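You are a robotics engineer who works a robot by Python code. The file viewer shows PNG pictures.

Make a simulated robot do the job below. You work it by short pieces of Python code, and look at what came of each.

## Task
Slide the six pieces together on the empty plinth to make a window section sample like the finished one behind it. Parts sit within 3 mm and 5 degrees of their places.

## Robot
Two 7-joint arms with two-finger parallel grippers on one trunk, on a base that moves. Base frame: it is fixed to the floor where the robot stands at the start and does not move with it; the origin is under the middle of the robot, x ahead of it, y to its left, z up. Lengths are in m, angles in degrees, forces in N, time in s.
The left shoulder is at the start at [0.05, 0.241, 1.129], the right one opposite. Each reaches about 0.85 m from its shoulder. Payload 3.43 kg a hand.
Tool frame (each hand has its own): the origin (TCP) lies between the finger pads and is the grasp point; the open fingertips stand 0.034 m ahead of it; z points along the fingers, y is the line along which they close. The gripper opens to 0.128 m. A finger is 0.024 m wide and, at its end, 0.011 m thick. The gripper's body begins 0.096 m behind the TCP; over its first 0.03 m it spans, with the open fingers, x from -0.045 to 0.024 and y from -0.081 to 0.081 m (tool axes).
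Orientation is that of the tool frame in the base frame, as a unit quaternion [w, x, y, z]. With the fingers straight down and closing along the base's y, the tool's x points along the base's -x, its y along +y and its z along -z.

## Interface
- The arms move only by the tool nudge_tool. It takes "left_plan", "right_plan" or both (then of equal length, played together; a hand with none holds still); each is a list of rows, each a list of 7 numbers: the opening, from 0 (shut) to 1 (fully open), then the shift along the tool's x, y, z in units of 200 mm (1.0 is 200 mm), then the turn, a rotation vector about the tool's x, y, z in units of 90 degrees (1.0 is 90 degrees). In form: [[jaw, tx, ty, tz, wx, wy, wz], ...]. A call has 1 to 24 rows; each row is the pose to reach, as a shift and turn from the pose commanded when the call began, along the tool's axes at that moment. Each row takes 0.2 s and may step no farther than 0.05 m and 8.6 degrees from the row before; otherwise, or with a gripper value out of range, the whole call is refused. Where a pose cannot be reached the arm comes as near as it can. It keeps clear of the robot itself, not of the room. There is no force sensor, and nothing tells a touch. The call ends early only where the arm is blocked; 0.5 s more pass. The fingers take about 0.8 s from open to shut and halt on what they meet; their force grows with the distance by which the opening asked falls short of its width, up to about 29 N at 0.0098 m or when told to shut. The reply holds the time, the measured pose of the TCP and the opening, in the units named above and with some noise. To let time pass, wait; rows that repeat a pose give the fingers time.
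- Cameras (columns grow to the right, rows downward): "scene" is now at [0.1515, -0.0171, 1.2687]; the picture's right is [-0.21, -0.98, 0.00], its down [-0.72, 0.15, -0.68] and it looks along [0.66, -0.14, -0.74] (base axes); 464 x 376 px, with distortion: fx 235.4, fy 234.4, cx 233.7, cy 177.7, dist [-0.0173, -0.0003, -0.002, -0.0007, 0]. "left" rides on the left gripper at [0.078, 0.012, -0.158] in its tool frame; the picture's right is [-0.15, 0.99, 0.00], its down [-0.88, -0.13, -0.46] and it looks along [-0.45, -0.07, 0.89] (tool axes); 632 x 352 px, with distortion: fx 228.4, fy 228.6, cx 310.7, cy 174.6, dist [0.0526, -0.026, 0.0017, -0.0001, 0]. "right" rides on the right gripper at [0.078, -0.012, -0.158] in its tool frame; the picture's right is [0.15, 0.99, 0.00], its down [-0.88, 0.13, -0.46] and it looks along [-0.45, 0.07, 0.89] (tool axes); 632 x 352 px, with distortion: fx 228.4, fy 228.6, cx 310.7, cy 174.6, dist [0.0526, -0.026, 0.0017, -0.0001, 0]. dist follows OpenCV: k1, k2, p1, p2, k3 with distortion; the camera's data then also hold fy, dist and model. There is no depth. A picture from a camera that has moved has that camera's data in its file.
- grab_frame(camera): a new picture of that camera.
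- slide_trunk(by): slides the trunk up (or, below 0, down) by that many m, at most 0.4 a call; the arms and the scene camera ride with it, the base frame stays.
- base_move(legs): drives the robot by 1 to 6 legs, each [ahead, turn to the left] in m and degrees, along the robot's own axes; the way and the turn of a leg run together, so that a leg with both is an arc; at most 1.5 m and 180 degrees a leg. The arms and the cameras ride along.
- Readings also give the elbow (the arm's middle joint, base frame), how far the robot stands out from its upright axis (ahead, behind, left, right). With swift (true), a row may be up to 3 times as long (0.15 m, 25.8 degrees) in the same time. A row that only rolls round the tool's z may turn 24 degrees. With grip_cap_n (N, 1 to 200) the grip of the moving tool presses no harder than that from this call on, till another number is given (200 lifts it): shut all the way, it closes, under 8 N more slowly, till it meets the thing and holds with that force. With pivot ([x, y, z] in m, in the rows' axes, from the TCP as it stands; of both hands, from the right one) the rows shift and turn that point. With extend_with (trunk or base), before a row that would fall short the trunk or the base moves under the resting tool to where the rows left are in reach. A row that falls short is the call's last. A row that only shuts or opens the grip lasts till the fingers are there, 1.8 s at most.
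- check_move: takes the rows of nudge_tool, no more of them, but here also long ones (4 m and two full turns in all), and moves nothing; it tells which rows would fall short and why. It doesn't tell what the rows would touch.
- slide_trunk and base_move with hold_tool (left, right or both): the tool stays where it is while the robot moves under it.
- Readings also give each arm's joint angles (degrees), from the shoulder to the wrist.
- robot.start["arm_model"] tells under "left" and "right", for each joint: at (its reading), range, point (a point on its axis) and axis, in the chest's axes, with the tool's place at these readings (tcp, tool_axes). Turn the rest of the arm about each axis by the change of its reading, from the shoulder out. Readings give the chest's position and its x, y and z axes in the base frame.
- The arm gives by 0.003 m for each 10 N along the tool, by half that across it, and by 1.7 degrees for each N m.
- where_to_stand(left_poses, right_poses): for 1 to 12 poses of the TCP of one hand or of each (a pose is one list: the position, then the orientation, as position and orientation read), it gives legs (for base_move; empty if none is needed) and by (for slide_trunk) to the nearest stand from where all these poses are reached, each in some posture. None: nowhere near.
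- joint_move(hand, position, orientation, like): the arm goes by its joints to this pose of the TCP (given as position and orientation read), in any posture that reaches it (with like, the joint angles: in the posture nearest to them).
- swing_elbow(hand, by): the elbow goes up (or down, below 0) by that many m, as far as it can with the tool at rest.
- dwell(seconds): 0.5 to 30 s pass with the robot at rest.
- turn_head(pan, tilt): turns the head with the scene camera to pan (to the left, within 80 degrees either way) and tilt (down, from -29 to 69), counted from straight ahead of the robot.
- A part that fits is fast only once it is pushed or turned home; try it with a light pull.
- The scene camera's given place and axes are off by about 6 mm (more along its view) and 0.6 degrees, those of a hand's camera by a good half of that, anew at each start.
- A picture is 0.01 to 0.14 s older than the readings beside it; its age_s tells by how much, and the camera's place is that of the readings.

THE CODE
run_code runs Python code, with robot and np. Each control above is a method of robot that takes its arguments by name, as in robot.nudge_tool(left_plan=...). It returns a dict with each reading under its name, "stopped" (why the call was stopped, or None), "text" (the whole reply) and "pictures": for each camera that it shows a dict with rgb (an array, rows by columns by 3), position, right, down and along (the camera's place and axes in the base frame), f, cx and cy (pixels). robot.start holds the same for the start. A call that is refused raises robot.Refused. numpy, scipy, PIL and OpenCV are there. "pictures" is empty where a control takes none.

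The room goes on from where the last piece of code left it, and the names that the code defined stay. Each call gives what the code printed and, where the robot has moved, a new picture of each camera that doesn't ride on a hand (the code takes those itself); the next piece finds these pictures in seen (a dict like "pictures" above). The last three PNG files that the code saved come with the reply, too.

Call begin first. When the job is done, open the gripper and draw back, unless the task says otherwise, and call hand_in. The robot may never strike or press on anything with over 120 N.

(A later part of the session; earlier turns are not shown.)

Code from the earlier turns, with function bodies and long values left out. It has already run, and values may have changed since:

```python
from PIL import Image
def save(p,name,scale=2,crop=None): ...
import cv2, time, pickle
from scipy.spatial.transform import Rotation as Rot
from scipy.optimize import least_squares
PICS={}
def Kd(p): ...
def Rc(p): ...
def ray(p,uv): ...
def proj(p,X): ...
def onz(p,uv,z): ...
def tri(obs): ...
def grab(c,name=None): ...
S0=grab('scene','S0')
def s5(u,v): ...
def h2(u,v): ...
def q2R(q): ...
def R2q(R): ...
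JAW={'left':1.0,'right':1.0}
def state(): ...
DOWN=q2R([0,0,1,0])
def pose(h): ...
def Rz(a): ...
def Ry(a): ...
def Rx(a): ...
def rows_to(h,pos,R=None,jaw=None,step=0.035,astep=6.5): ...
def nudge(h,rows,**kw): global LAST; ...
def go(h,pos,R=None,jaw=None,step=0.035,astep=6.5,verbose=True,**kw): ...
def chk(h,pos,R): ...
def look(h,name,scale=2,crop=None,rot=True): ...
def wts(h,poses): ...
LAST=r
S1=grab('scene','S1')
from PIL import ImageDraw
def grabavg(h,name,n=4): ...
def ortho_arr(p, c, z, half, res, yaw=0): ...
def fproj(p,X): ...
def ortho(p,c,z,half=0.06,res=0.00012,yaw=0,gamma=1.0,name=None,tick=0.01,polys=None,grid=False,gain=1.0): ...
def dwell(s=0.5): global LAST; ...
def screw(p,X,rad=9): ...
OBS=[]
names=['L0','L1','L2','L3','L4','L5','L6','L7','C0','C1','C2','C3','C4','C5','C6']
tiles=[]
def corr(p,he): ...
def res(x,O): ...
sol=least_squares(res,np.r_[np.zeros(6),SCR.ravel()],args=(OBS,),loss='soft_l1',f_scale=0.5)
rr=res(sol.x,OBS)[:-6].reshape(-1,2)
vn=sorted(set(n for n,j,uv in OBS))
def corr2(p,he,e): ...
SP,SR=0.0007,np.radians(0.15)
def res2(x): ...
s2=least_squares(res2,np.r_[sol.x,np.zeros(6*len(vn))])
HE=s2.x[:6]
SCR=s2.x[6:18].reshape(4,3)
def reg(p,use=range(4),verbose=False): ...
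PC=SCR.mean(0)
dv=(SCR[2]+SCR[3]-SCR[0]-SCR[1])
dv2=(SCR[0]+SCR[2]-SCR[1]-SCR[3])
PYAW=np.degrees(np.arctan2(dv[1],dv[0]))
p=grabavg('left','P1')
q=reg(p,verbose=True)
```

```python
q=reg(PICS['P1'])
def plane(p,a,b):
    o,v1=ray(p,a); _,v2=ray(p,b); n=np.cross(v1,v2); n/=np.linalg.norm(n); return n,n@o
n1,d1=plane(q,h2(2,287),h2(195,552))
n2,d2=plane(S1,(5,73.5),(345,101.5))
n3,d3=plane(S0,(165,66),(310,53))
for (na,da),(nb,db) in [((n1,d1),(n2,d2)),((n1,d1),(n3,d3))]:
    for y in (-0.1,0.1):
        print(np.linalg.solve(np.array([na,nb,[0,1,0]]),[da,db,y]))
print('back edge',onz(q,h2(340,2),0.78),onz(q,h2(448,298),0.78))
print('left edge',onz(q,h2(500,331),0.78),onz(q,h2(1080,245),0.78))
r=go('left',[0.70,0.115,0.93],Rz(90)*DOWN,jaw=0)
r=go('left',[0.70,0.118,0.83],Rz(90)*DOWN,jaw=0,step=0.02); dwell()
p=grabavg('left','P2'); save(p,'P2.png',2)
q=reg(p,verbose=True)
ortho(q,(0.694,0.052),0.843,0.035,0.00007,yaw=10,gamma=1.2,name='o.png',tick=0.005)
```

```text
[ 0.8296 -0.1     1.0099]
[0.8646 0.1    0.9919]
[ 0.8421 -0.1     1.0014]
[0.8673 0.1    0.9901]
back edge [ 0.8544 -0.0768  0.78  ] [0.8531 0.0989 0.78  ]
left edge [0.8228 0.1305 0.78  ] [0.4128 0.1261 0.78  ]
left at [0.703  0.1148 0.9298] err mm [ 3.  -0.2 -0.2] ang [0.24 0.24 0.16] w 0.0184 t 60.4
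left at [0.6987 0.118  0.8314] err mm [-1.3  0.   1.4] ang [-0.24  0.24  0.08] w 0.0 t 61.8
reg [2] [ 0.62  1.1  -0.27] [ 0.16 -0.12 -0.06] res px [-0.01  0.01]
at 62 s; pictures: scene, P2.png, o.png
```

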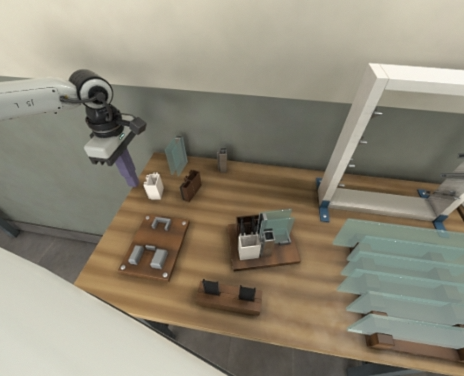

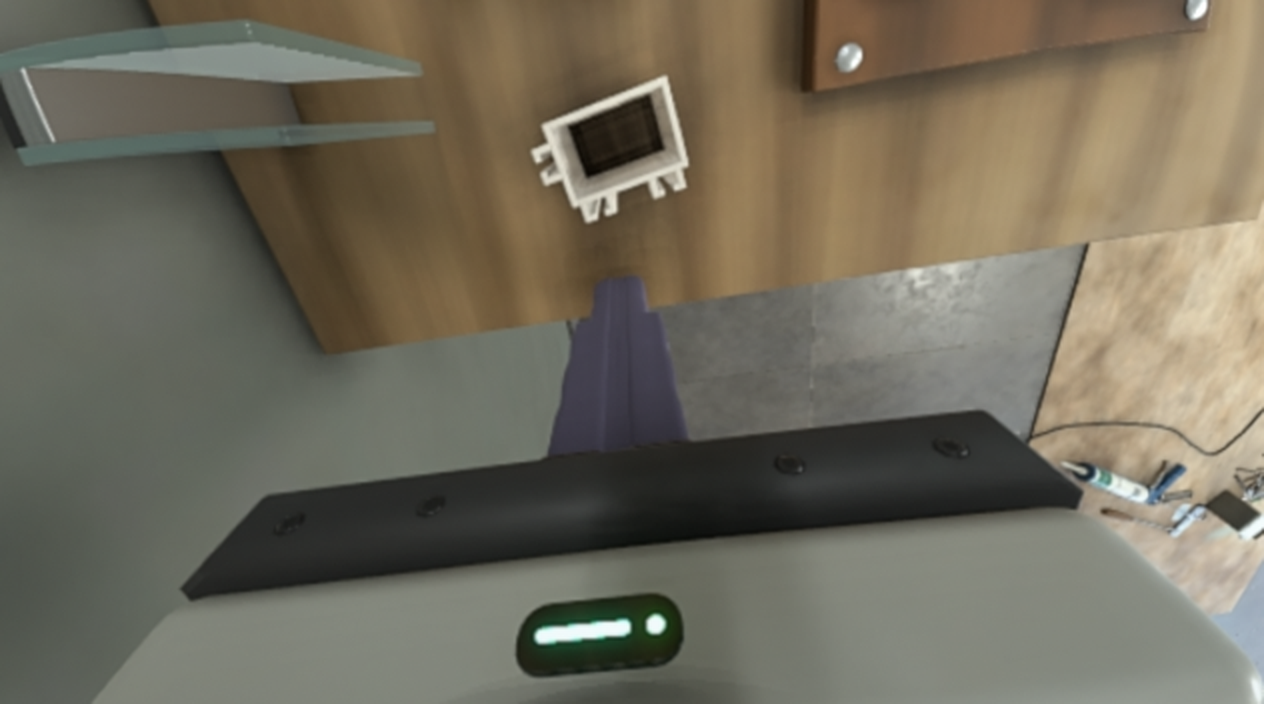

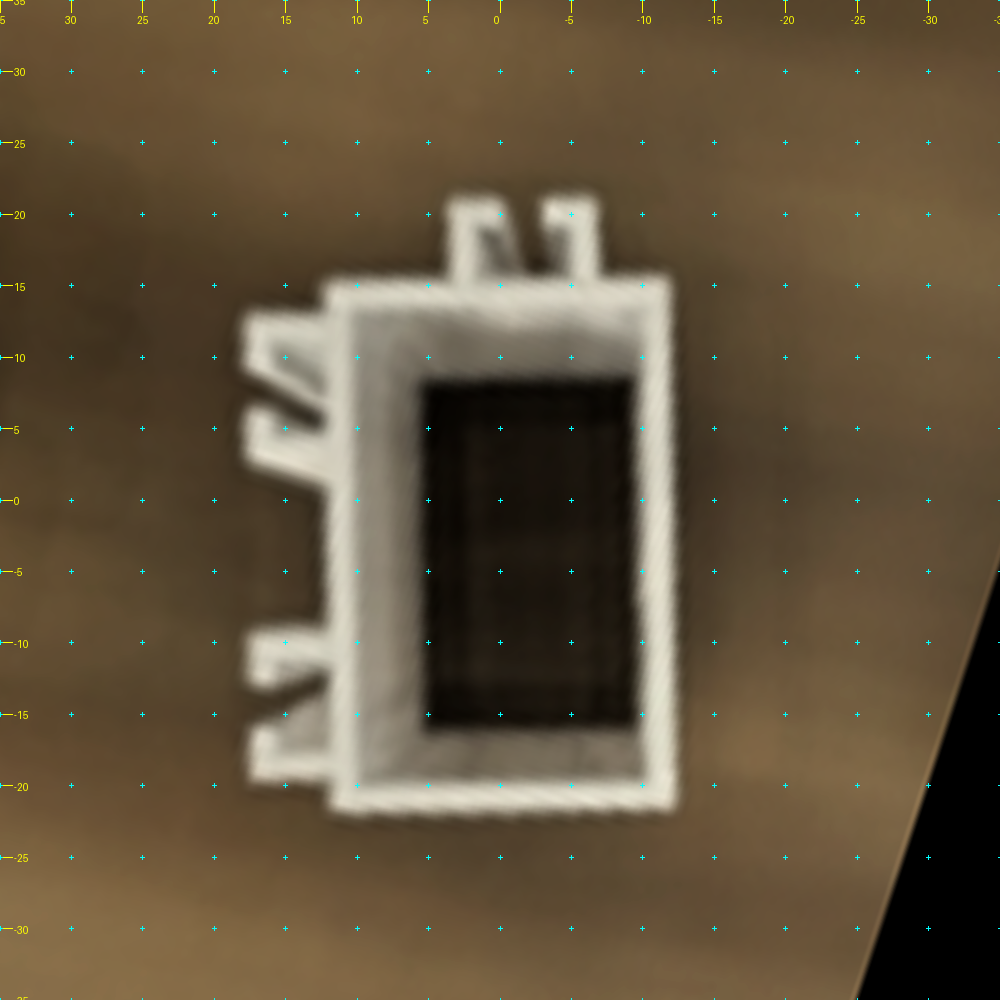

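```python
REG={}
def RG(n):
    if n not in REG: REG[n]=reg(PICS[n])
    return REG[n]
def multi(names,c,z,half,res,yaw=0,gamma=1.0,cols=3,name='m.png',tick=0.005,polys=None,gain=1.0):
    zs=z if not np.isscalar(z) else [z]*len(names)
    ims=[]
    for n,zz in zip(names,zs):
        im=ortho(RG(n),c,zz,half,res,yaw,gamma,tick=tick,polys=polys,gain=gain); ImageDraw.Draw(im).text((40,im.height-14),'%s z=%.4f'%(n,zz),fill=(255,255,0)); ims.append(np.array(im))
    while len(ims)%cols: ims.append(ims[0]*0)
    Image.fromarray(np.vstack([np.hstack(ims[i:i+cols]) for i in range(0,len(ims),cols)])).save(name)
def rect(u0,u1,v0,v1): return [(u0/1000,v0/1000),(u1/1000,v0/1000),(u1/1000,v1/1000),(u0/1000,v1/1000)]
multi(['P2','P1','C2','C6','L4','L2'],(0.691,0.0514),0.84,0.03,0.00013,yaw=10.5,gamma=1.2,polys=[rect(-19,19,-12,12)],name='m1.png')
r=go('left',[0.70,0.118,0.93],Rz(90)*DOWN)
r=go('left',[0.72,-0.05,0.94],Rz(0)*DOWN)
r=go('left',[0.72,-0.10,0.93],Rz(-45)*DOWN); dwell()
p=grabavg('left','P3'); save(p,'P3.png',2)
```

```text
left at [0.6987 0.1159 0.9287] err mm [-1.3 -2.1 -1.3] ang [-0.08 -0.24 -0.49] w 0.0 t 63.5
left at [ 0.7221 -0.0503  0.9396] err mm [ 2.1 -0.3 -0.4] ang [0.23 0.   0.  ] w 0.0 t 66.6
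left at [ 0.7179 -0.0993  0.9284] err mm [-2.1  0.7 -1.6] ang [-0.06  0.15  0.23] w 0.0 t 68.4
at 69 s; pictures: scene, m1.png, P3.png
```

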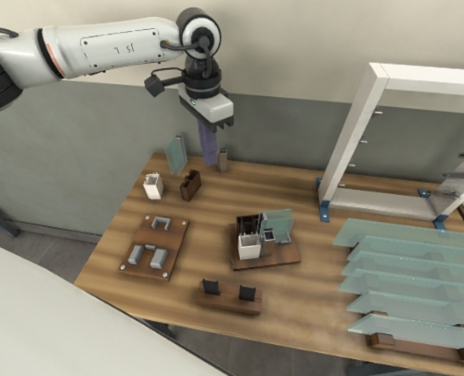

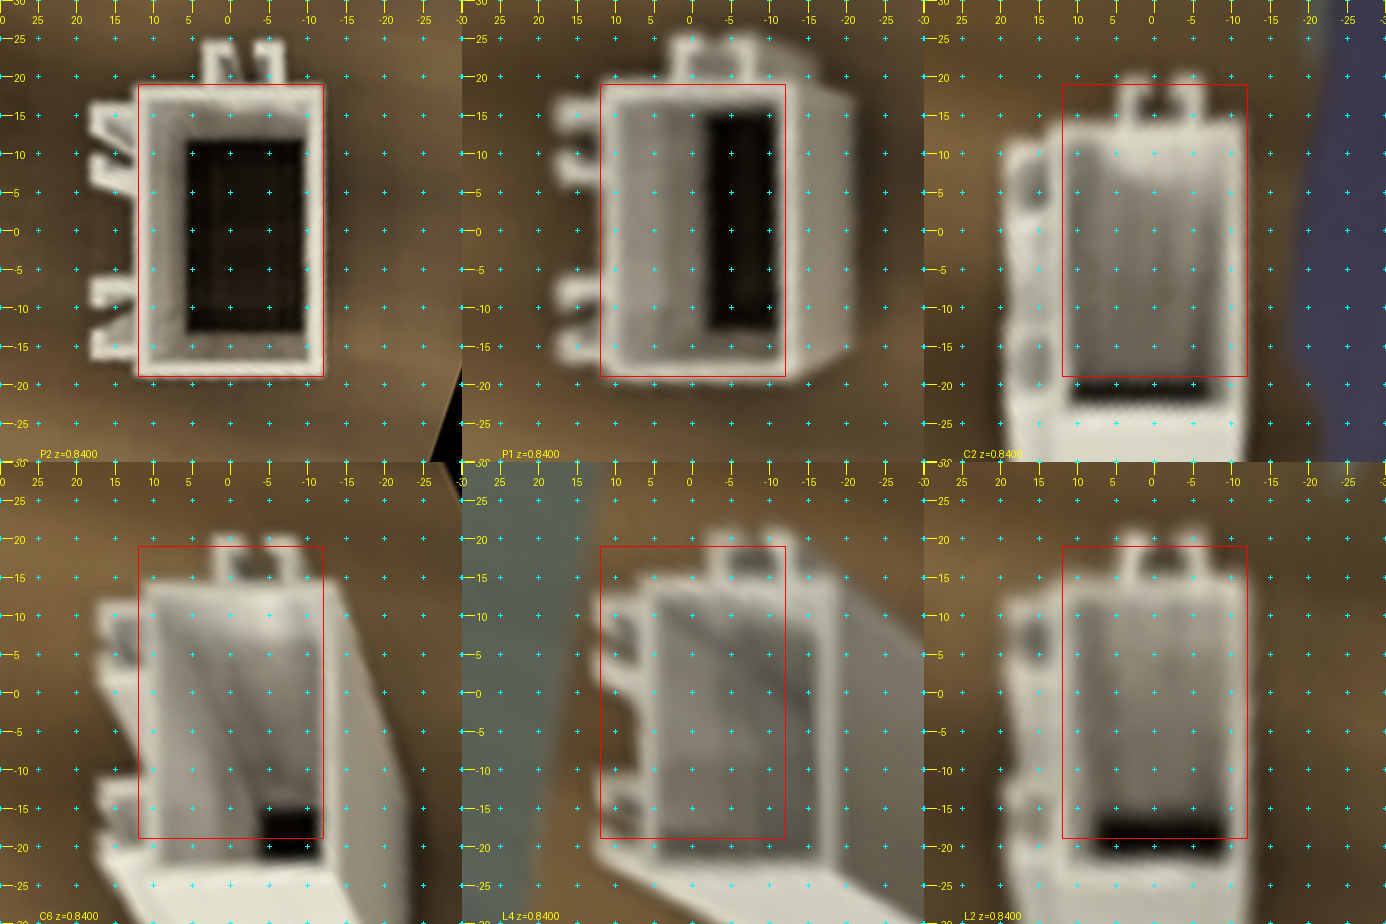

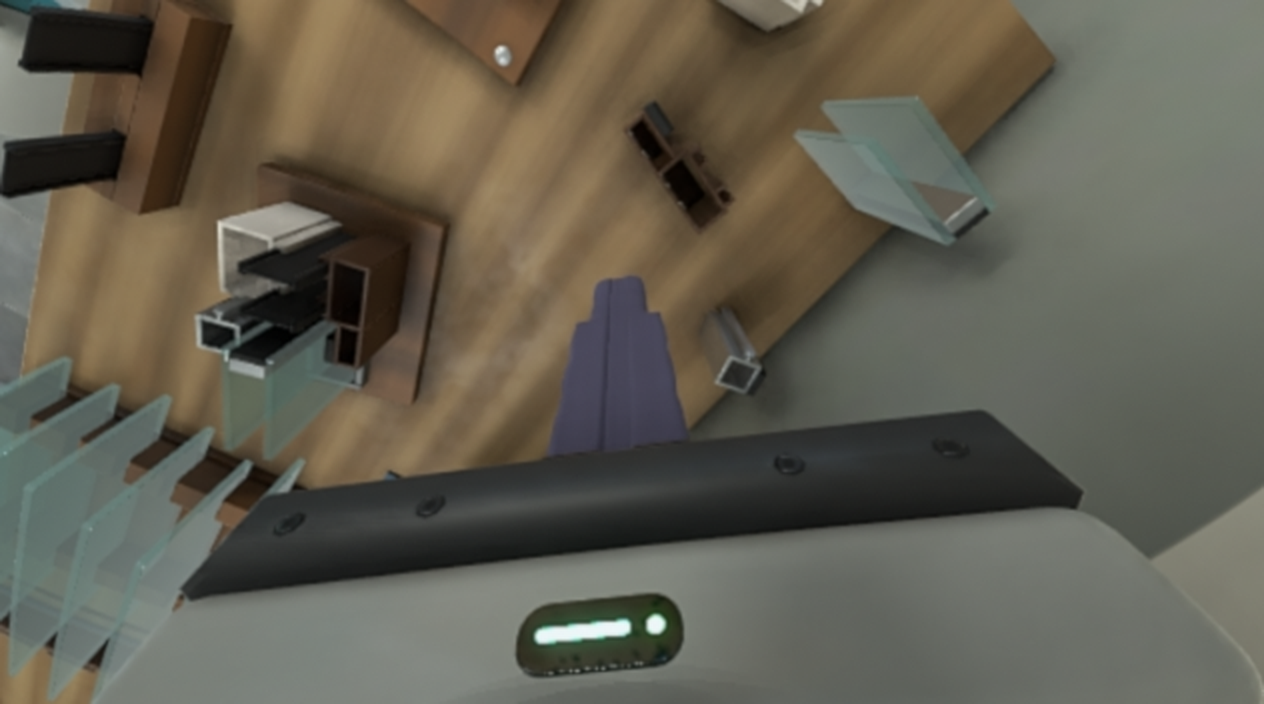

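```python
multi(['P2','P1','C2','C6','L4','L2'],(0.691,0.0514),0.831,0.03,0.00013,yaw=10.5,gamma=1.2,polys=[rect(-20,20,-13,13)],name='m1.png')
c=chk('left',[0.72,-0.11,0.83],Rz(-60)*DOWN)
r=go('left',[0.72,-0.11,0.92],Rz(-60)*DOWN)
r=go('left',[0.72,-0.11,0.83],Rz(-60)*DOWN,step=0.02); dwell()
p=grabavg('left','P4',8); save(p,'P4.png',2)
ortho(RG('P4'),(0.711,-0.036),0.831,(0.04,0.025),0.00007,yaw=168,gamma=0.5,name='o.png',tick=0.005)
```

```text
left hand would fall short: row 1 (row 1: joint 7 at its end (1 is at the shoulder); short by 0.035 m and 6.0 degrees; another posture of the arm reaches the last pose; with extend_with the robot looks for a place from which the rows are in reach)
left at [ 0.7197 -0.1053  0.9242] err mm [-0.3  4.7  4.2] ang [ 0.08 -0.31  5.49] w 0.0 t 69.9
left at [ 0.7192 -0.1042  0.9154] err mm [-0.8  5.8 85.4] ang [ 0.08 -0.31  5.49] w 0.0 t 70.3
at 71 s; pictures: scene, m1.png, P4.png, o.png
```

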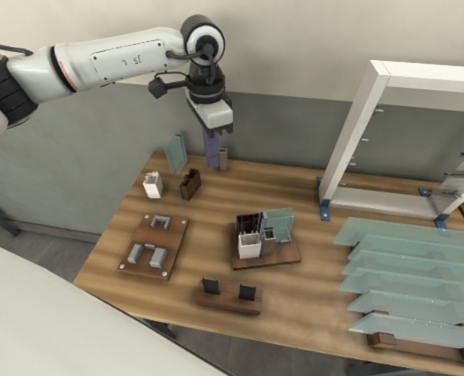

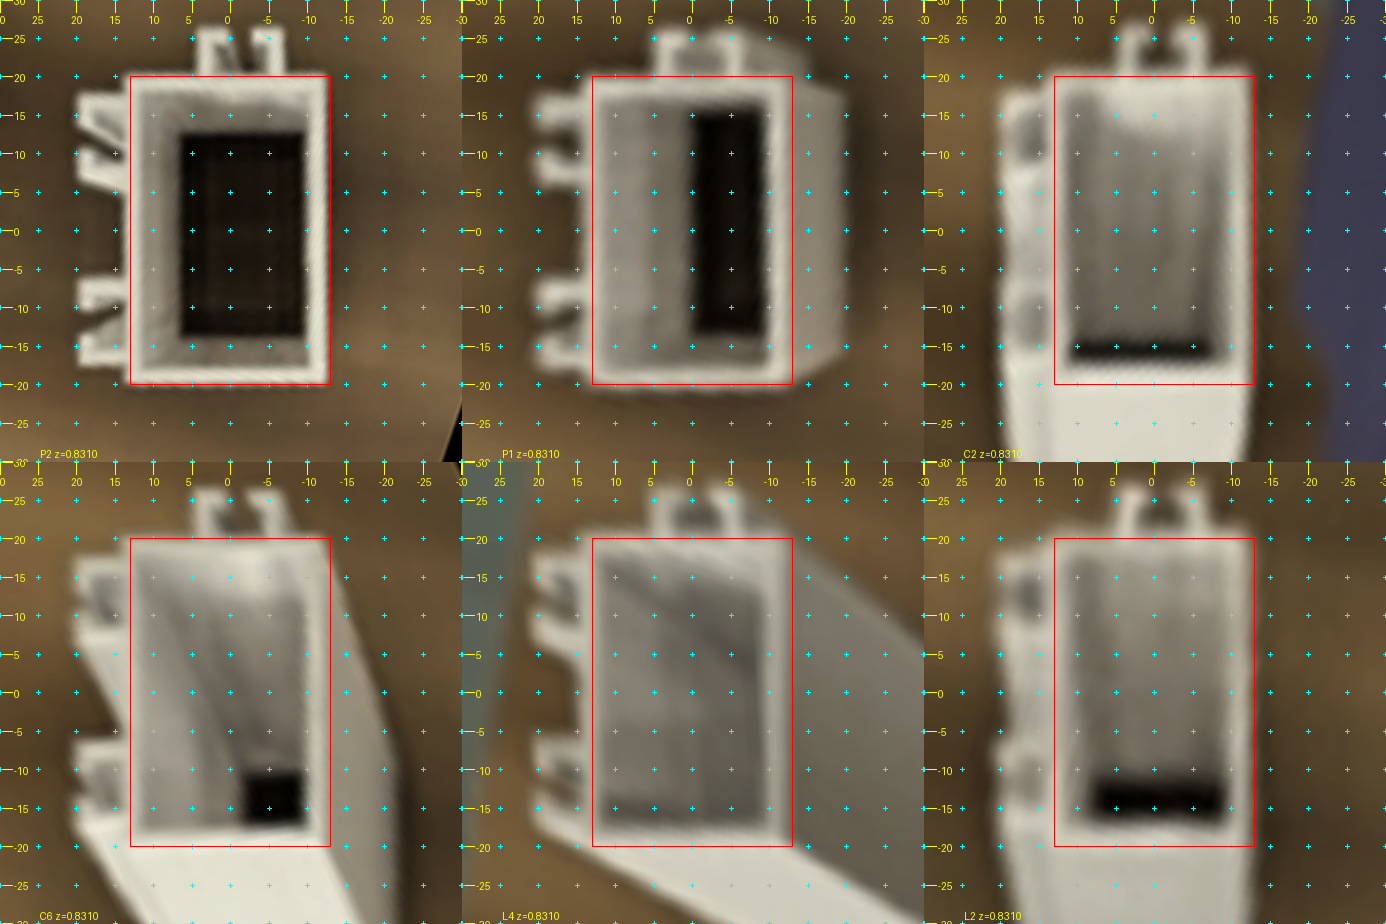

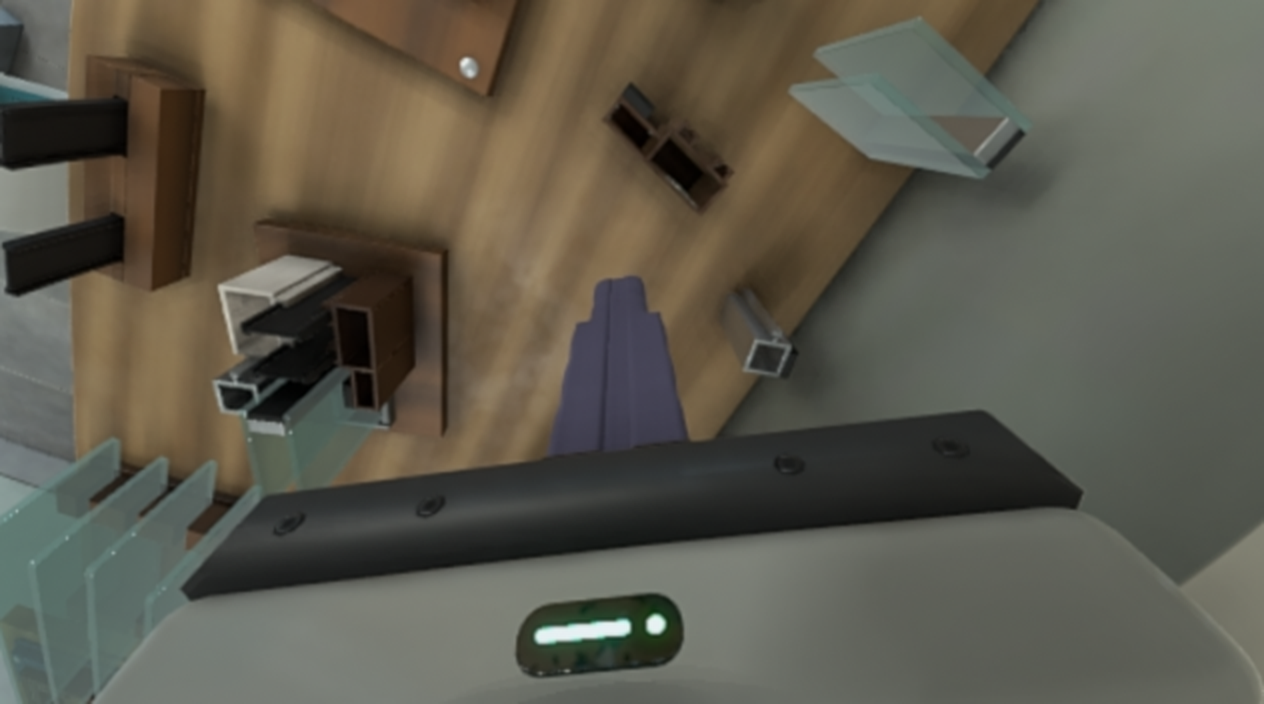

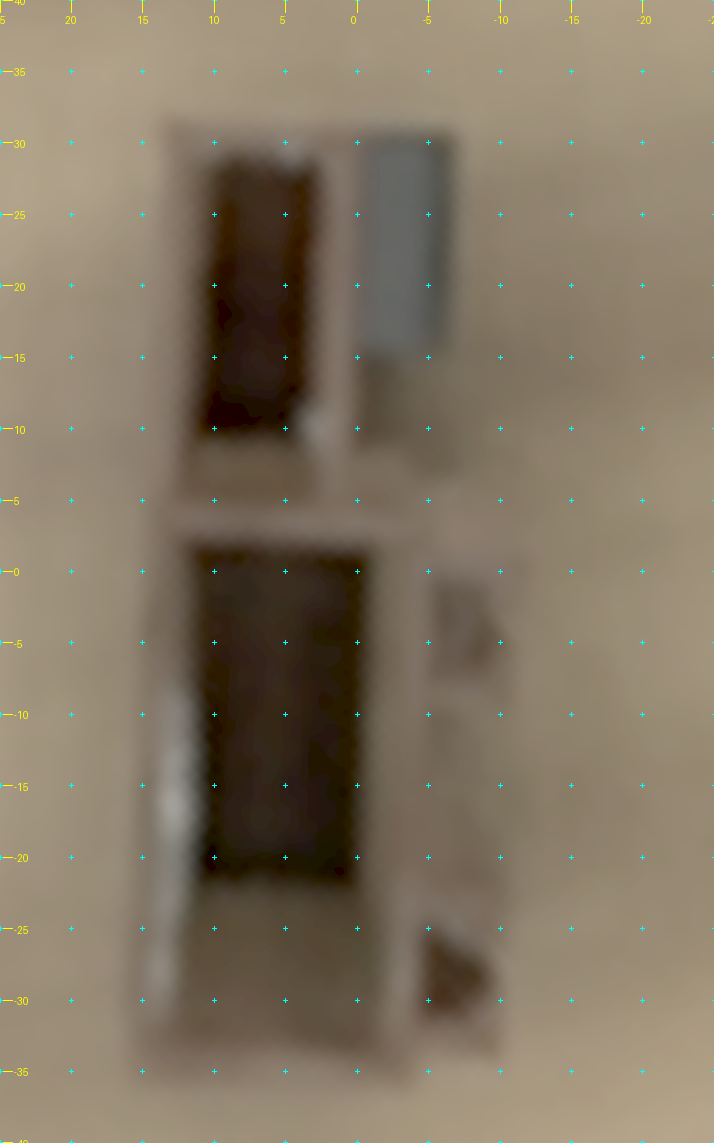

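```python
r=go('left',[0.735,-0.10,0.915],Rz(-42)*DOWN)
c=chk('left',[0.735,-0.10,0.83],Rz(-42)*DOWN)
if 'every' in c['text']:
    r=go('left',[0.735,-0.10,0.83],Rz(-42)*DOWN,step=0.02); dwell()
    p=grabavg('left','P5',8); save(p,'P5.png',2)
    ortho(RG('P5'),(0.711,-0.036),0.831,(0.04,0.025),0.00007,yaw=166,gamma=0.8,gain=1.8,name='o.png',tick=0.005)
```

```text
left at [ 0.7335 -0.0998  0.917 ] err mm [-1.5  0.2  2. ] ang [-0.09  0.4   0.31] w 0.0 t 71.7
every row is in reach
left at [ 0.7384 -0.0982  0.8283] err mm [ 3.4  1.8 -1.7] ang [ 0.11 -0.04  0.06] w 0.0 t 73.1
at 74 s; pictures: scene, P5.png, o.png
```

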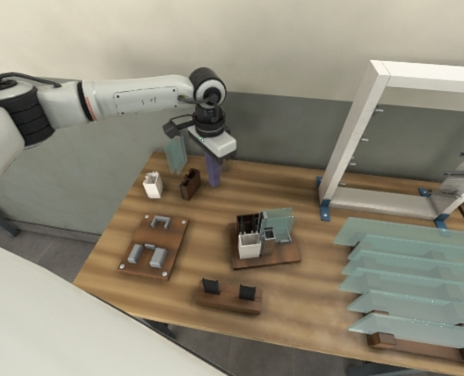

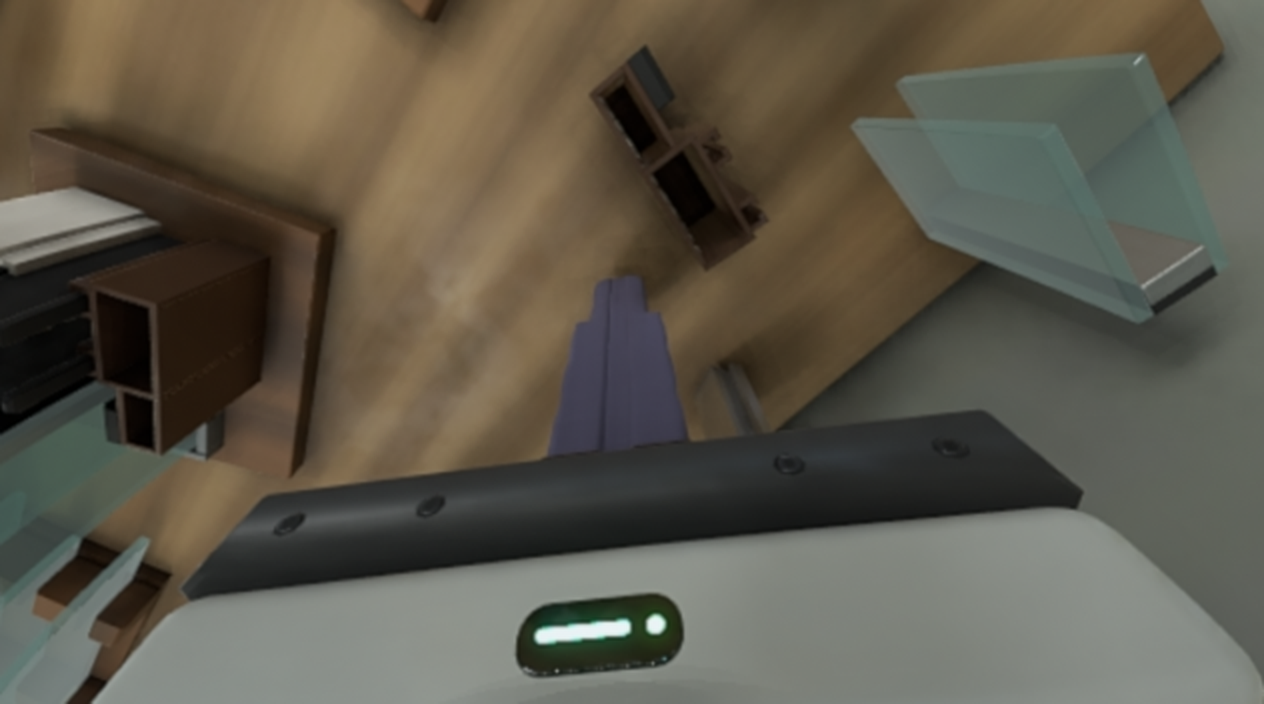

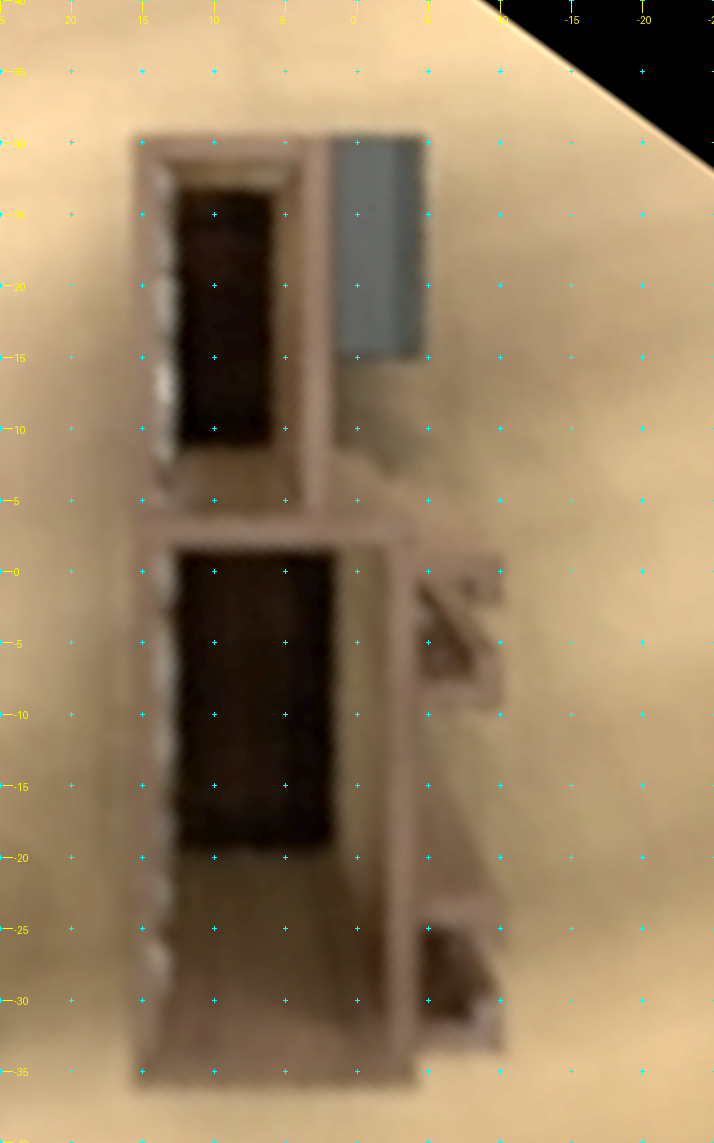

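```python
r=go('left',[0.735,-0.10,0.93],Rz(-42)*DOWN)
PYAW=0.67
def P2W(u,v,z):
    a=np.radians(PYAW); u=u/1000;v=v/1000
    return np.array([PC[0]+u*np.cos(a)-v*np.sin(a),PC[1]+u*np.sin(a)+v*np.cos(a),z])
def W2P(X):
    a=np.radians(PYAW); d=np.array(X)[:2]-PC[:2]
    return np.array([(d[0]*np.cos(a)+d[1]*np.sin(a))*1000,(-d[0]*np.sin(a)+d[1]*np.cos(a))*1000,X[2]])
multi(['C8','C5','C6','C3','P1','L7'],P2W(-33,0,0),0.805,(0.028,0.04),0.00012,yaw=PYAW,cols=2,name='m1.png')
multi(['L5','L4','L3','L6','C1','P4'],(0.575,-0.225),0.841,(0.05,0.05),0.0002,yaw=-73.5,cols=3,gamma=0.6,name='m2.png',tick=0.01)
```

```text
left at [ 0.7345 -0.1002  0.9306] err mm [-0.5 -0.2  0.6] ang [-0.02 -0.36 -0.2 ] w 0.0 t 74.6
at 75 s; pictures: scene, m1.png, m2.png
```

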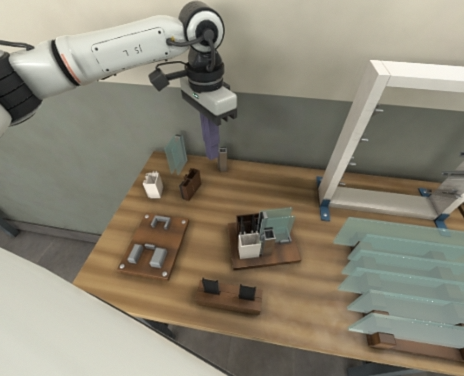

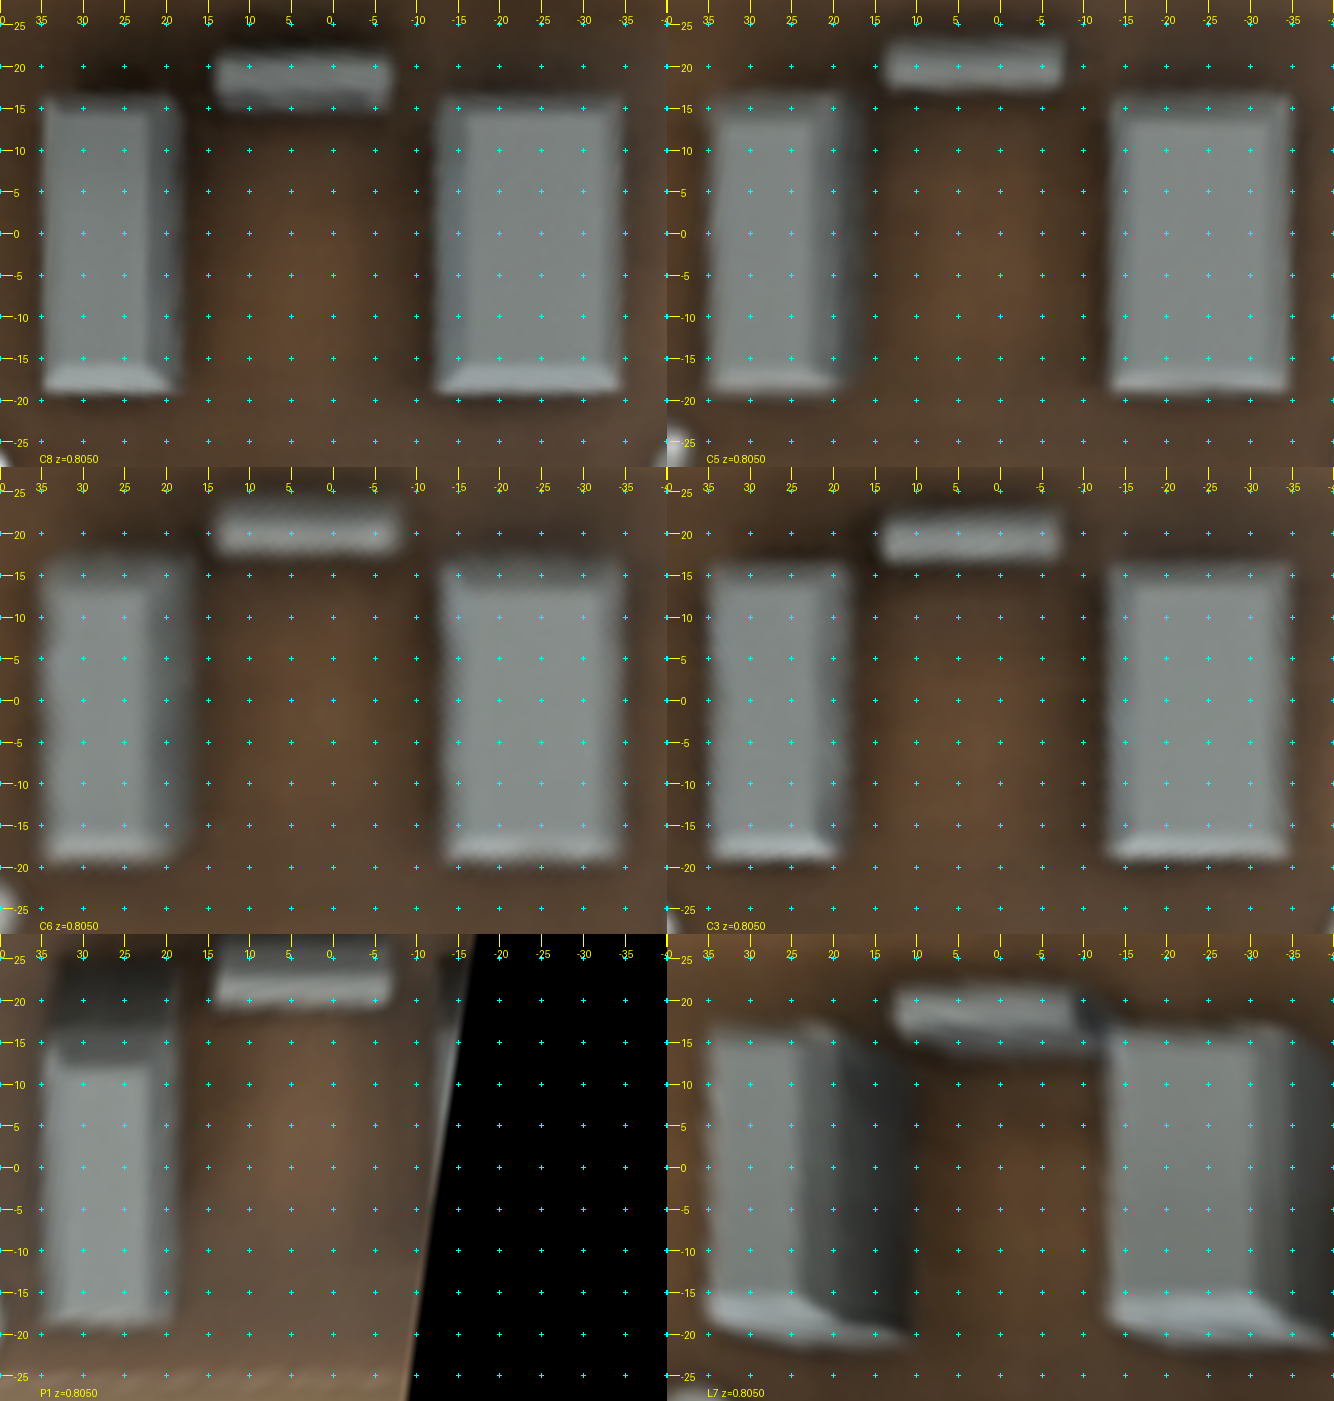

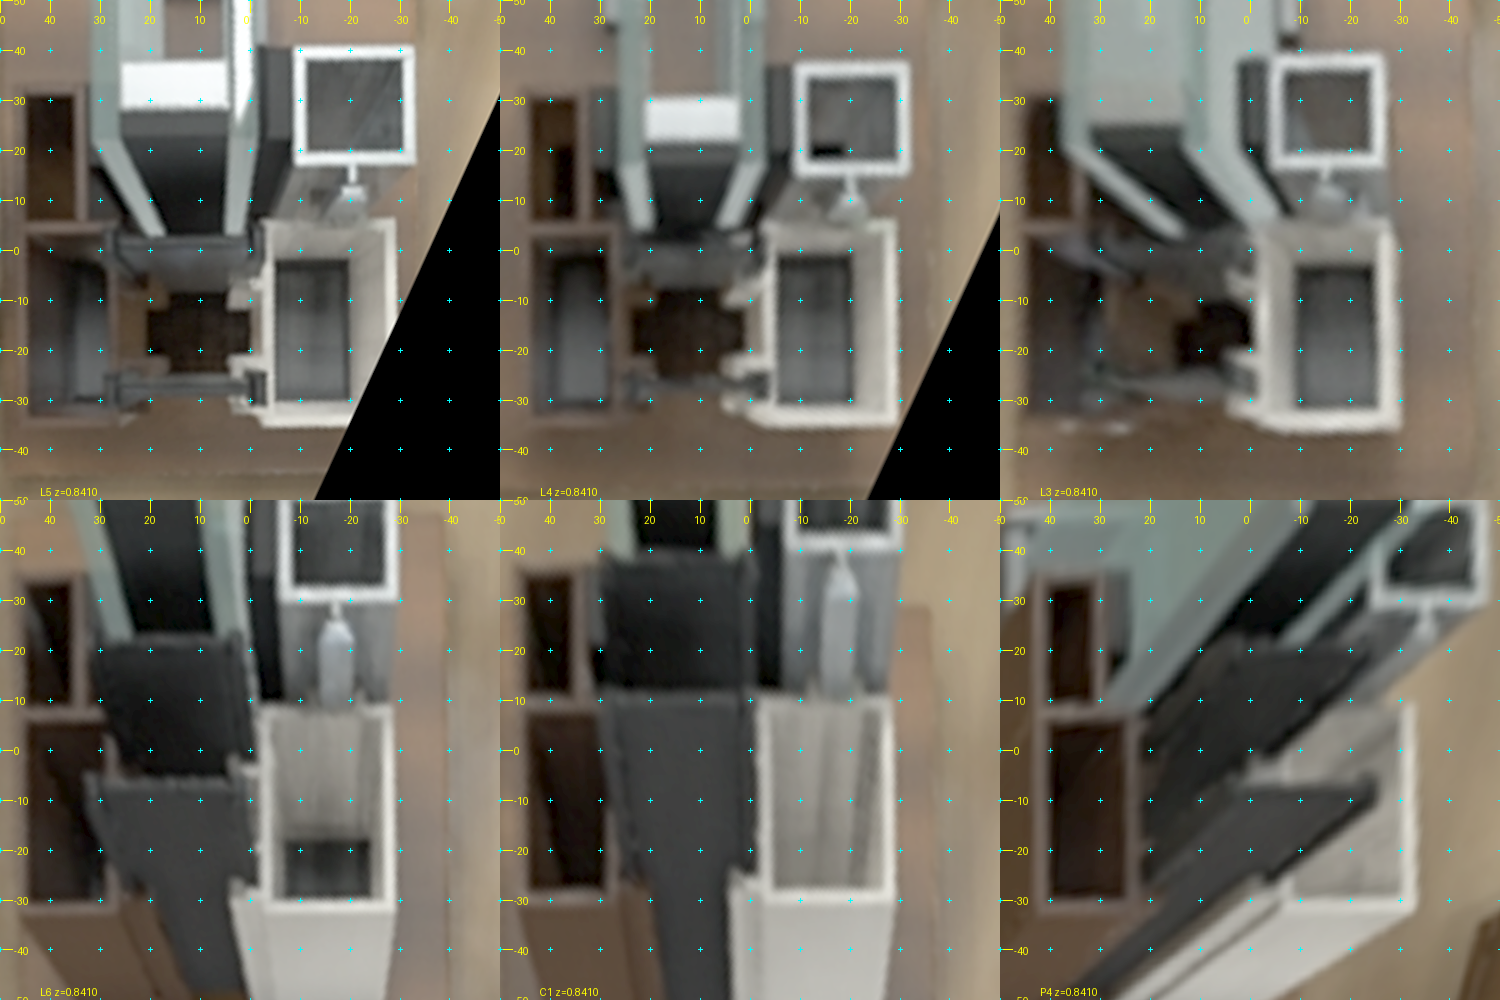

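```python
print('table corner',tri([(RG('P2'),h2(326,353)),(RG('P3'),h2(1054,62)),(RG('P5'),h2(1223,53)),(RG('C2'),(540,145))]))
print('table corner',tri([(RG('L0'),h2(641,134)),(RG('C3'),(1103-632,7)),(RG('C4'),(437,457-352)),(RG('C6'),(324,908-704))]))
def back(n,c,z,yaw,u,v):
    a=np.radians(yaw); X=[c[0]+(u*np.cos(a)-v*np.sin(a))/1000,c[1]+(u*np.sin(a)+v*np.cos(a))/1000,z]
    return (RG(n),fproj(RG(n),np.array(X))[0])
cs=(0.575,-0.225)
def SB(n,px,py,col,row): return back(n,cs,0.841,-73.5,50-(py-500*row)*0.2,50-(px-500*col)*0.2)
print('white corner',tri([SB('L5',395,220,0,0),SB('L4',897,222,1,0),SB('L3',1396,220,2,0),SB('L6',393,703,0,1),SB('C1',893,695,1,1)]))
print('bead corner',tri([SB('L5',415,164,0,0),SB('L4',910,175,1,0),SB('L3',1384,167,2,0),SB('L6',399,601,0,1),SB('C1',898,548,1,1),SB('P4',1482,608,2,1)]))
print('strip',tri([SB('L5',257,387,0,0),SB('L4',757,388,1,0),SB('L6',235,785,0,1),SB('C1',746,696,1,1),SB('P4',1371,791,2,1)]))
print('glass',tri([SB('L5',92,143,0,0),SB('L4',620,165,1,0),SB('L3',1063,145,2,0)]))
multi(['L5','L4','L6','L5','L4','L3'],(0.579,-0.235),[0.875,0.875,0.875,0.89,0.89,0.89],(0.065,0.05),0.0002,yaw=-73.5,cols=3,gamma=0.6,name='m2.png',tick=0.01)
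```

```text
table corner (array([0.857 , 0.1315, 0.7741]), [array([-0.8, -0.4]), array([-1. ,  1.1]), array([ 0.6, -1.4]), array([ 0.6, -0.5])])
table corner (array([0.4006, 0.1265, 0.7715]), [array([-0.2, -0.4]), array([-0.8,  0.9]), array([-0.8, -0.7]), array([-0.3,  1.2])])
white corner (array([ 0.5492, -0.2381,  0.846 ]), [array([-0.6, -0.9]), array([-0.1,  0.2]), array([0.3, 0.9]), array([ 0.5, -0.5]), array([-0.5, -0.3])])
bead corner (array([ 0.5518, -0.2442,  0.8626]), [array([0.2, 0. ]), array([0.1, 0.5]), array([ 0., -0.]), array([0.6, 0.6]), array([-1.1, -0.8]), array([-0., -0.])])
strip (array([ 0.5674, -0.1991,  0.8725]), [array([ 1.1, -0.4]), array([-0.6, -0.5]), array([0.3, 0.5]), array([ 0.4, -0.2]), array([0.1, 0.4])])
glass (array([ 0.6012, -0.2274,  0.8865]), [array([-1.1,  0.5]), array([0.1, 0.1]), array([ 0.4, -0.3])])
at 75 s; pictures: m2.png
```

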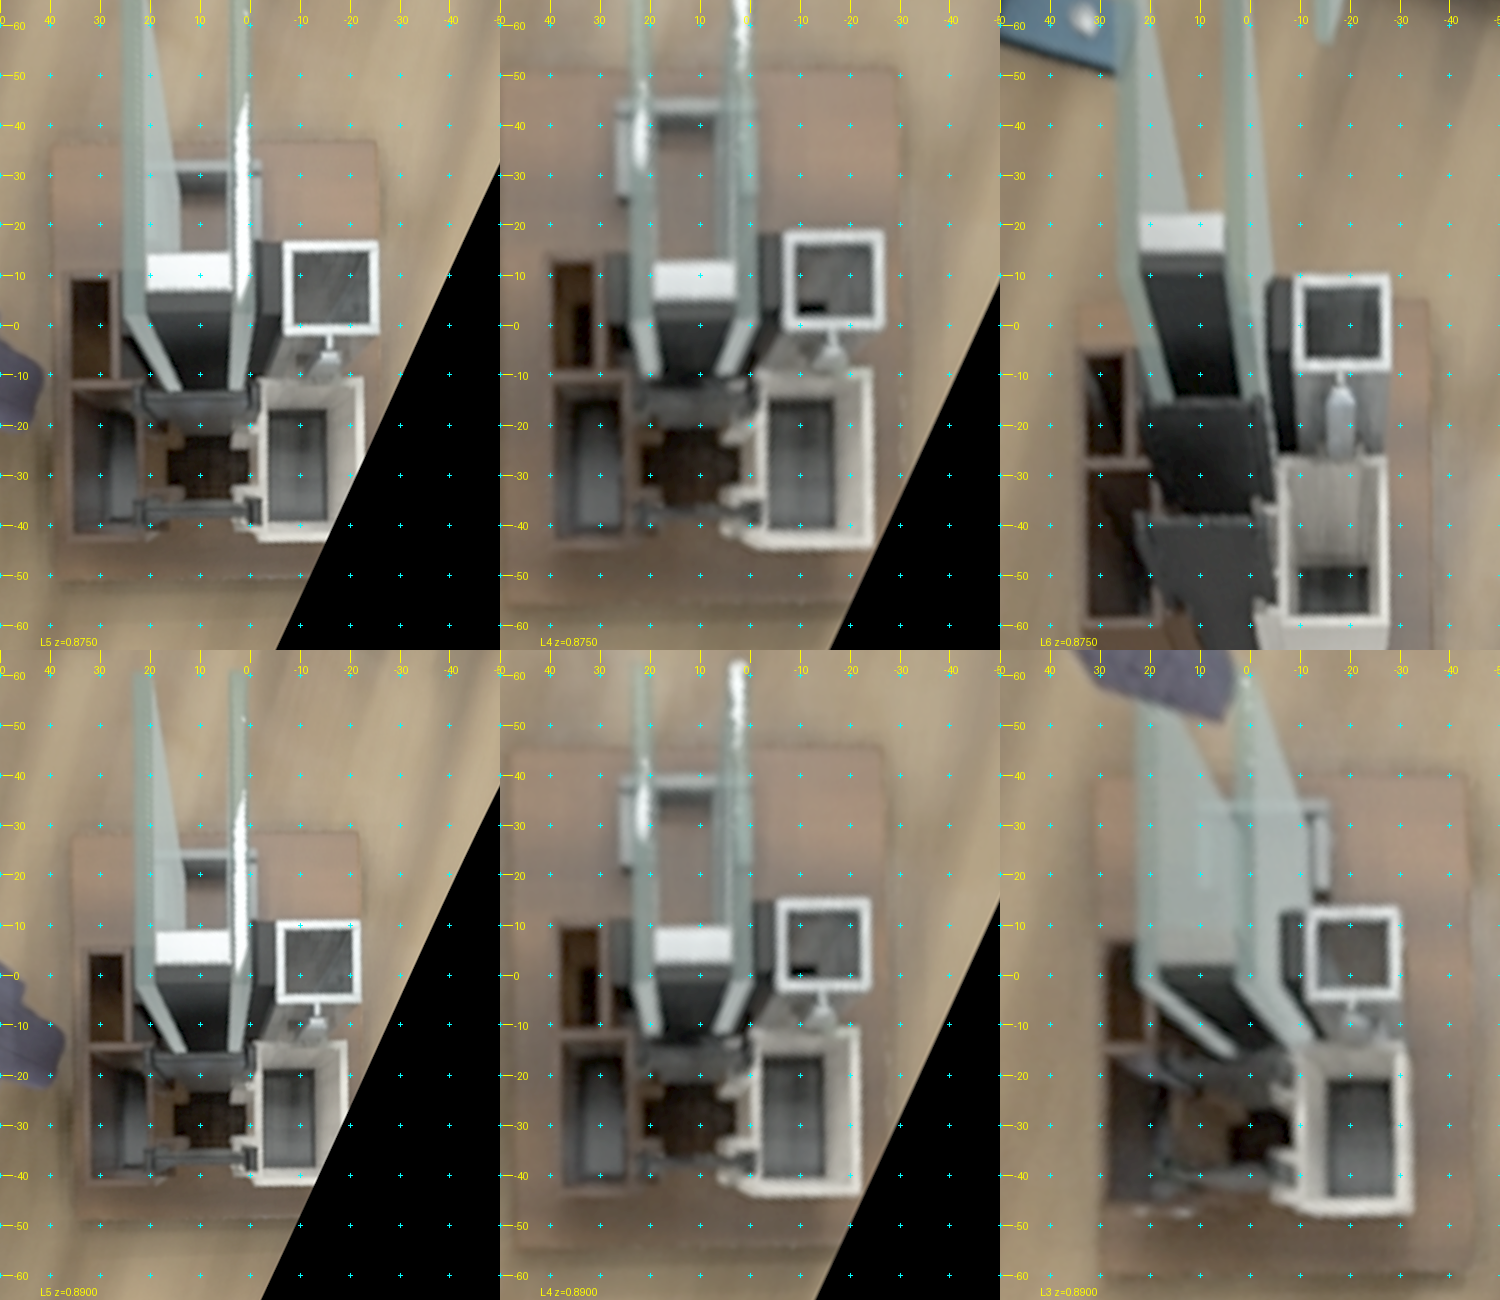

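```python
r=go('left',[0.68,-0.05,0.97],DOWN)
LAST=robot.base_move(legs=[[-0.07,0]]); print(LAST['text'])
r=go('left',[0.51,-0.005,0.93],DOWN); print(LAST['left_joint angles'])
p0=pose('left')[0]; cum=np.zeros(3)
def step(d,w=(0,0,0),h='left',n=1,**kw):
    R=pose(h)[1]; dd=R.inv().apply(np.array(d)/1000)/0.2; ww=R.inv().apply(np.array(w,float))/90
    return nudge(h,[[JAW[h],*(dd*(i+1)/n),*(ww*(i+1)/n)] for i in range(n)],**kw)
for d in [(0,0,0),(0.5,0,0),(0.5,0,0),(0.5,0,0),(-0.5,0,0),(-0.5,0,0),(-0.5,0,0),(0,0.5,0),(0,0.5,0),(0,0.5,0),(0,-0.5,0),(0,-0.5,0),(0,-0.5,0)]+[(0,0,-5)]*10+[(0,0,5)]*3:
    step(d); cum+=d
    pp,RR=pose('left'); print(cum,np.round((pp-p0)*1000-cum,1),np.round((RR*DOWN.inv()).as_rotvec(degrees=True),2),LAST['time'],LAST['chest position'])
```

```text
left at [ 0.6777 -0.0515  0.9706] err mm [-2.3 -1.5  0.6] ang [-0.11  0.    0.11] w 0.0 t 76.4
time: 77.7
left_position: [0.6109, -0.0352, 0.9718]
left_orientation: [-0.001, 0.001, 1.0, 0.0]
left_width: 0.0
left_joint angles: [91.9, 57.9, -78.8, 105.0, -85.5, 102.2, -117.5]
left_elbow: [0.4597, 0.2154, 1.1407]
right_position: [0.2444, -0.6697, 1.0932]
right_orientation: [0.001, 0.131, 0.991, -0.001]
right_width: 0.1283
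right_joint angles: [45.1, 103.5, -9.2, 121.1, -60.6, 114.8, -148.8]
right_elbow: [-0.0158, -0.7304, 1.1938]
trunk travel left (down, up): [-0.303, 0.098]
robot x, y, heading: [0.1081, -0.1992, -15.1]
stands out: [0.491, 0.28, 0.56, 0.611]
chest position: [0.1082, -0.2012, 1.1315]
chest axes: [[0.9661, -0.2583, 0.0006], [0.2583, 0.9661, 0.0], [-0.0006, 0.0001, 1.0]]
head pan, tilt: [24.9, 47.1]
left at [ 0.5084 -0.0033  0.929 ] err mm [-1.6  1.7 -1. ] ang [ 0.    0.   -0.11] w 0.0 t 78.9
[85.9, 73.5, -78.3, 130.5, -85.8, 96.7, -108.0]
[0. 0. 0.] [0.1 0.  0. ] [ 0.    0.23 -0.11] 79.1 [0.1083, -0.2011, 1.1315]
[0.5 0.  0. ] [ 1.4 -2.1  0.2] [ 0.    0.23 -0.11] 79.6 [0.1084, -0.2012, 1.1315]
[1. 0. 0.] [ 1.2 -1.4 -0.4] [ 0.    0.23 -0.11] 80.1 [0.1083, -0.2012, 1.1315]
[1.5 0.  0. ] [ 1.2 -2.9 -0.3] [ 0.    0.23 -0.11] 80.6 [0.1083, -0.2012, 1.1315]
[1. 0. 0.] [ 2.  -0.8  0.9] [ 0.    0.23 -0.11] 81.1 [0.1083, -0.2011, 1.1315]
[0.5 0.  0. ] [ 0.5 -0.8 -0.8] [ 0.    0.23 -0.11] 81.6 [0.1083, -0.2011, 1.1315]
[0. 0. 0.] [ 1.  -0.9 -0.8] [ 0.    0.23 -0.11] 81.9 [0.1083, -0.2012, 1.1315]
[0.  0.5 0. ] [ 1.  -1.4 -0.8] [ 0.    0.23 -0.11] 82.2 [0.1083, -0.2012, 1.1315]
[0. 1. 0.] [ 0.  -0.5 -0.5] [ 0.    0.11 -0.11] 82.9 [0.1083, -0.2011, 1.1315]
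[0.  1.5 0. ] [ 0.  -1.  -0.6] [ 0.    0.23 -0.11] 83.1 [0.1083, -0.2012, 1.1315]
[0. 1. 0.] [ 0.  -0.5 -0.7] [ 0.    0.23 -0.11] 83.4 [0.1083, -0.2012, 1.1315]
[0.  0.5 0. ] [ 0.  -0.1 -0.7] [ 0.    0.23 -0.11] 83.7 [0.1083, -0.2012, 1.1315]
[0. 0. 0.] [ 1.1 -1.3 -1.1] [ 0.    0.23 -0.11] 84.1 [0.1083, -0.2012, 1.1315]
[ 0.  0. -5.] [ 2.  -1.3  0.8] [ 0.    0.23 -0.11] 84.6 [0.1084, -0.2011, 1.1315]
[  0.   0. -10.] [ 1.8 -0.6 -1. ] [ 0.    0.23 -0.11] 85.2 [0.1083, -0.2012, 1.1315]
[  0.   0. -15.] [ 1.  -1.7 -0.8] [ 0.    0.23 -0.11] 85.7 [0.1084, -0.2011, 1.1315]
[  0.   0. -20.] [ 0.2 -0.9 -1.6] [ 0.    0.23 -0.11] 86.3 [0.1083, -0.2012, 1.1315]
[  0.   0. -25.] [ 2.5 -1.2 -1.2] [ 0.    0.23 -0.11] 86.8 [0.1084, -0.2011, 1.1315]
[  0.   0. -30.] [ 3.6 -2.1  0.6] [ 0.    0.23 -0.11] 87.3 [0.1084, -0.2011, 1.1315]
[  0.   0. -35.] [ 2.4 -0.5 -0. ] [ 0.    0.23 -0.11] 87.9 [0.1083, -0.2012, 1.1315]
[  0.   0. -40.] [ 1.1 -0.4 -0.6] [ 0.    0.23 -0.11] 88.4 [0.1084, -0.2011, 1.1315]
[  0.   0. -45.] [ 1.7 -0.7  0.2] [ 0.    0.23 -0.11] 89.0 [0.1083, -0.2011, 1.1315]
[  0.   0. -50.] [ 1.5 -0.1 -0.1] [ 0.    0.23 -0.11] 89.6 [0.1083, -0.2012, 1.1315]
[  0.   0. -45.] [ 1.  -0.2 -0.2] [ 0.    0.23 -0.11] 90.2 [0.1083, -0.2012, 1.1315]
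[  0.   0. -40.] [ 1.4 -0.6 -0. ] [-0.11  0.11 -0.11] 90.7 [0.1083, -0.2012, 1.1315]
[  0.   0. -35.] [ 0.8 -0.6  0.1] [ 0.    0.23 -0.11] 91.3 [0.1083, -0.2012, 1.1315]
at 91 s; pictures: scene
```

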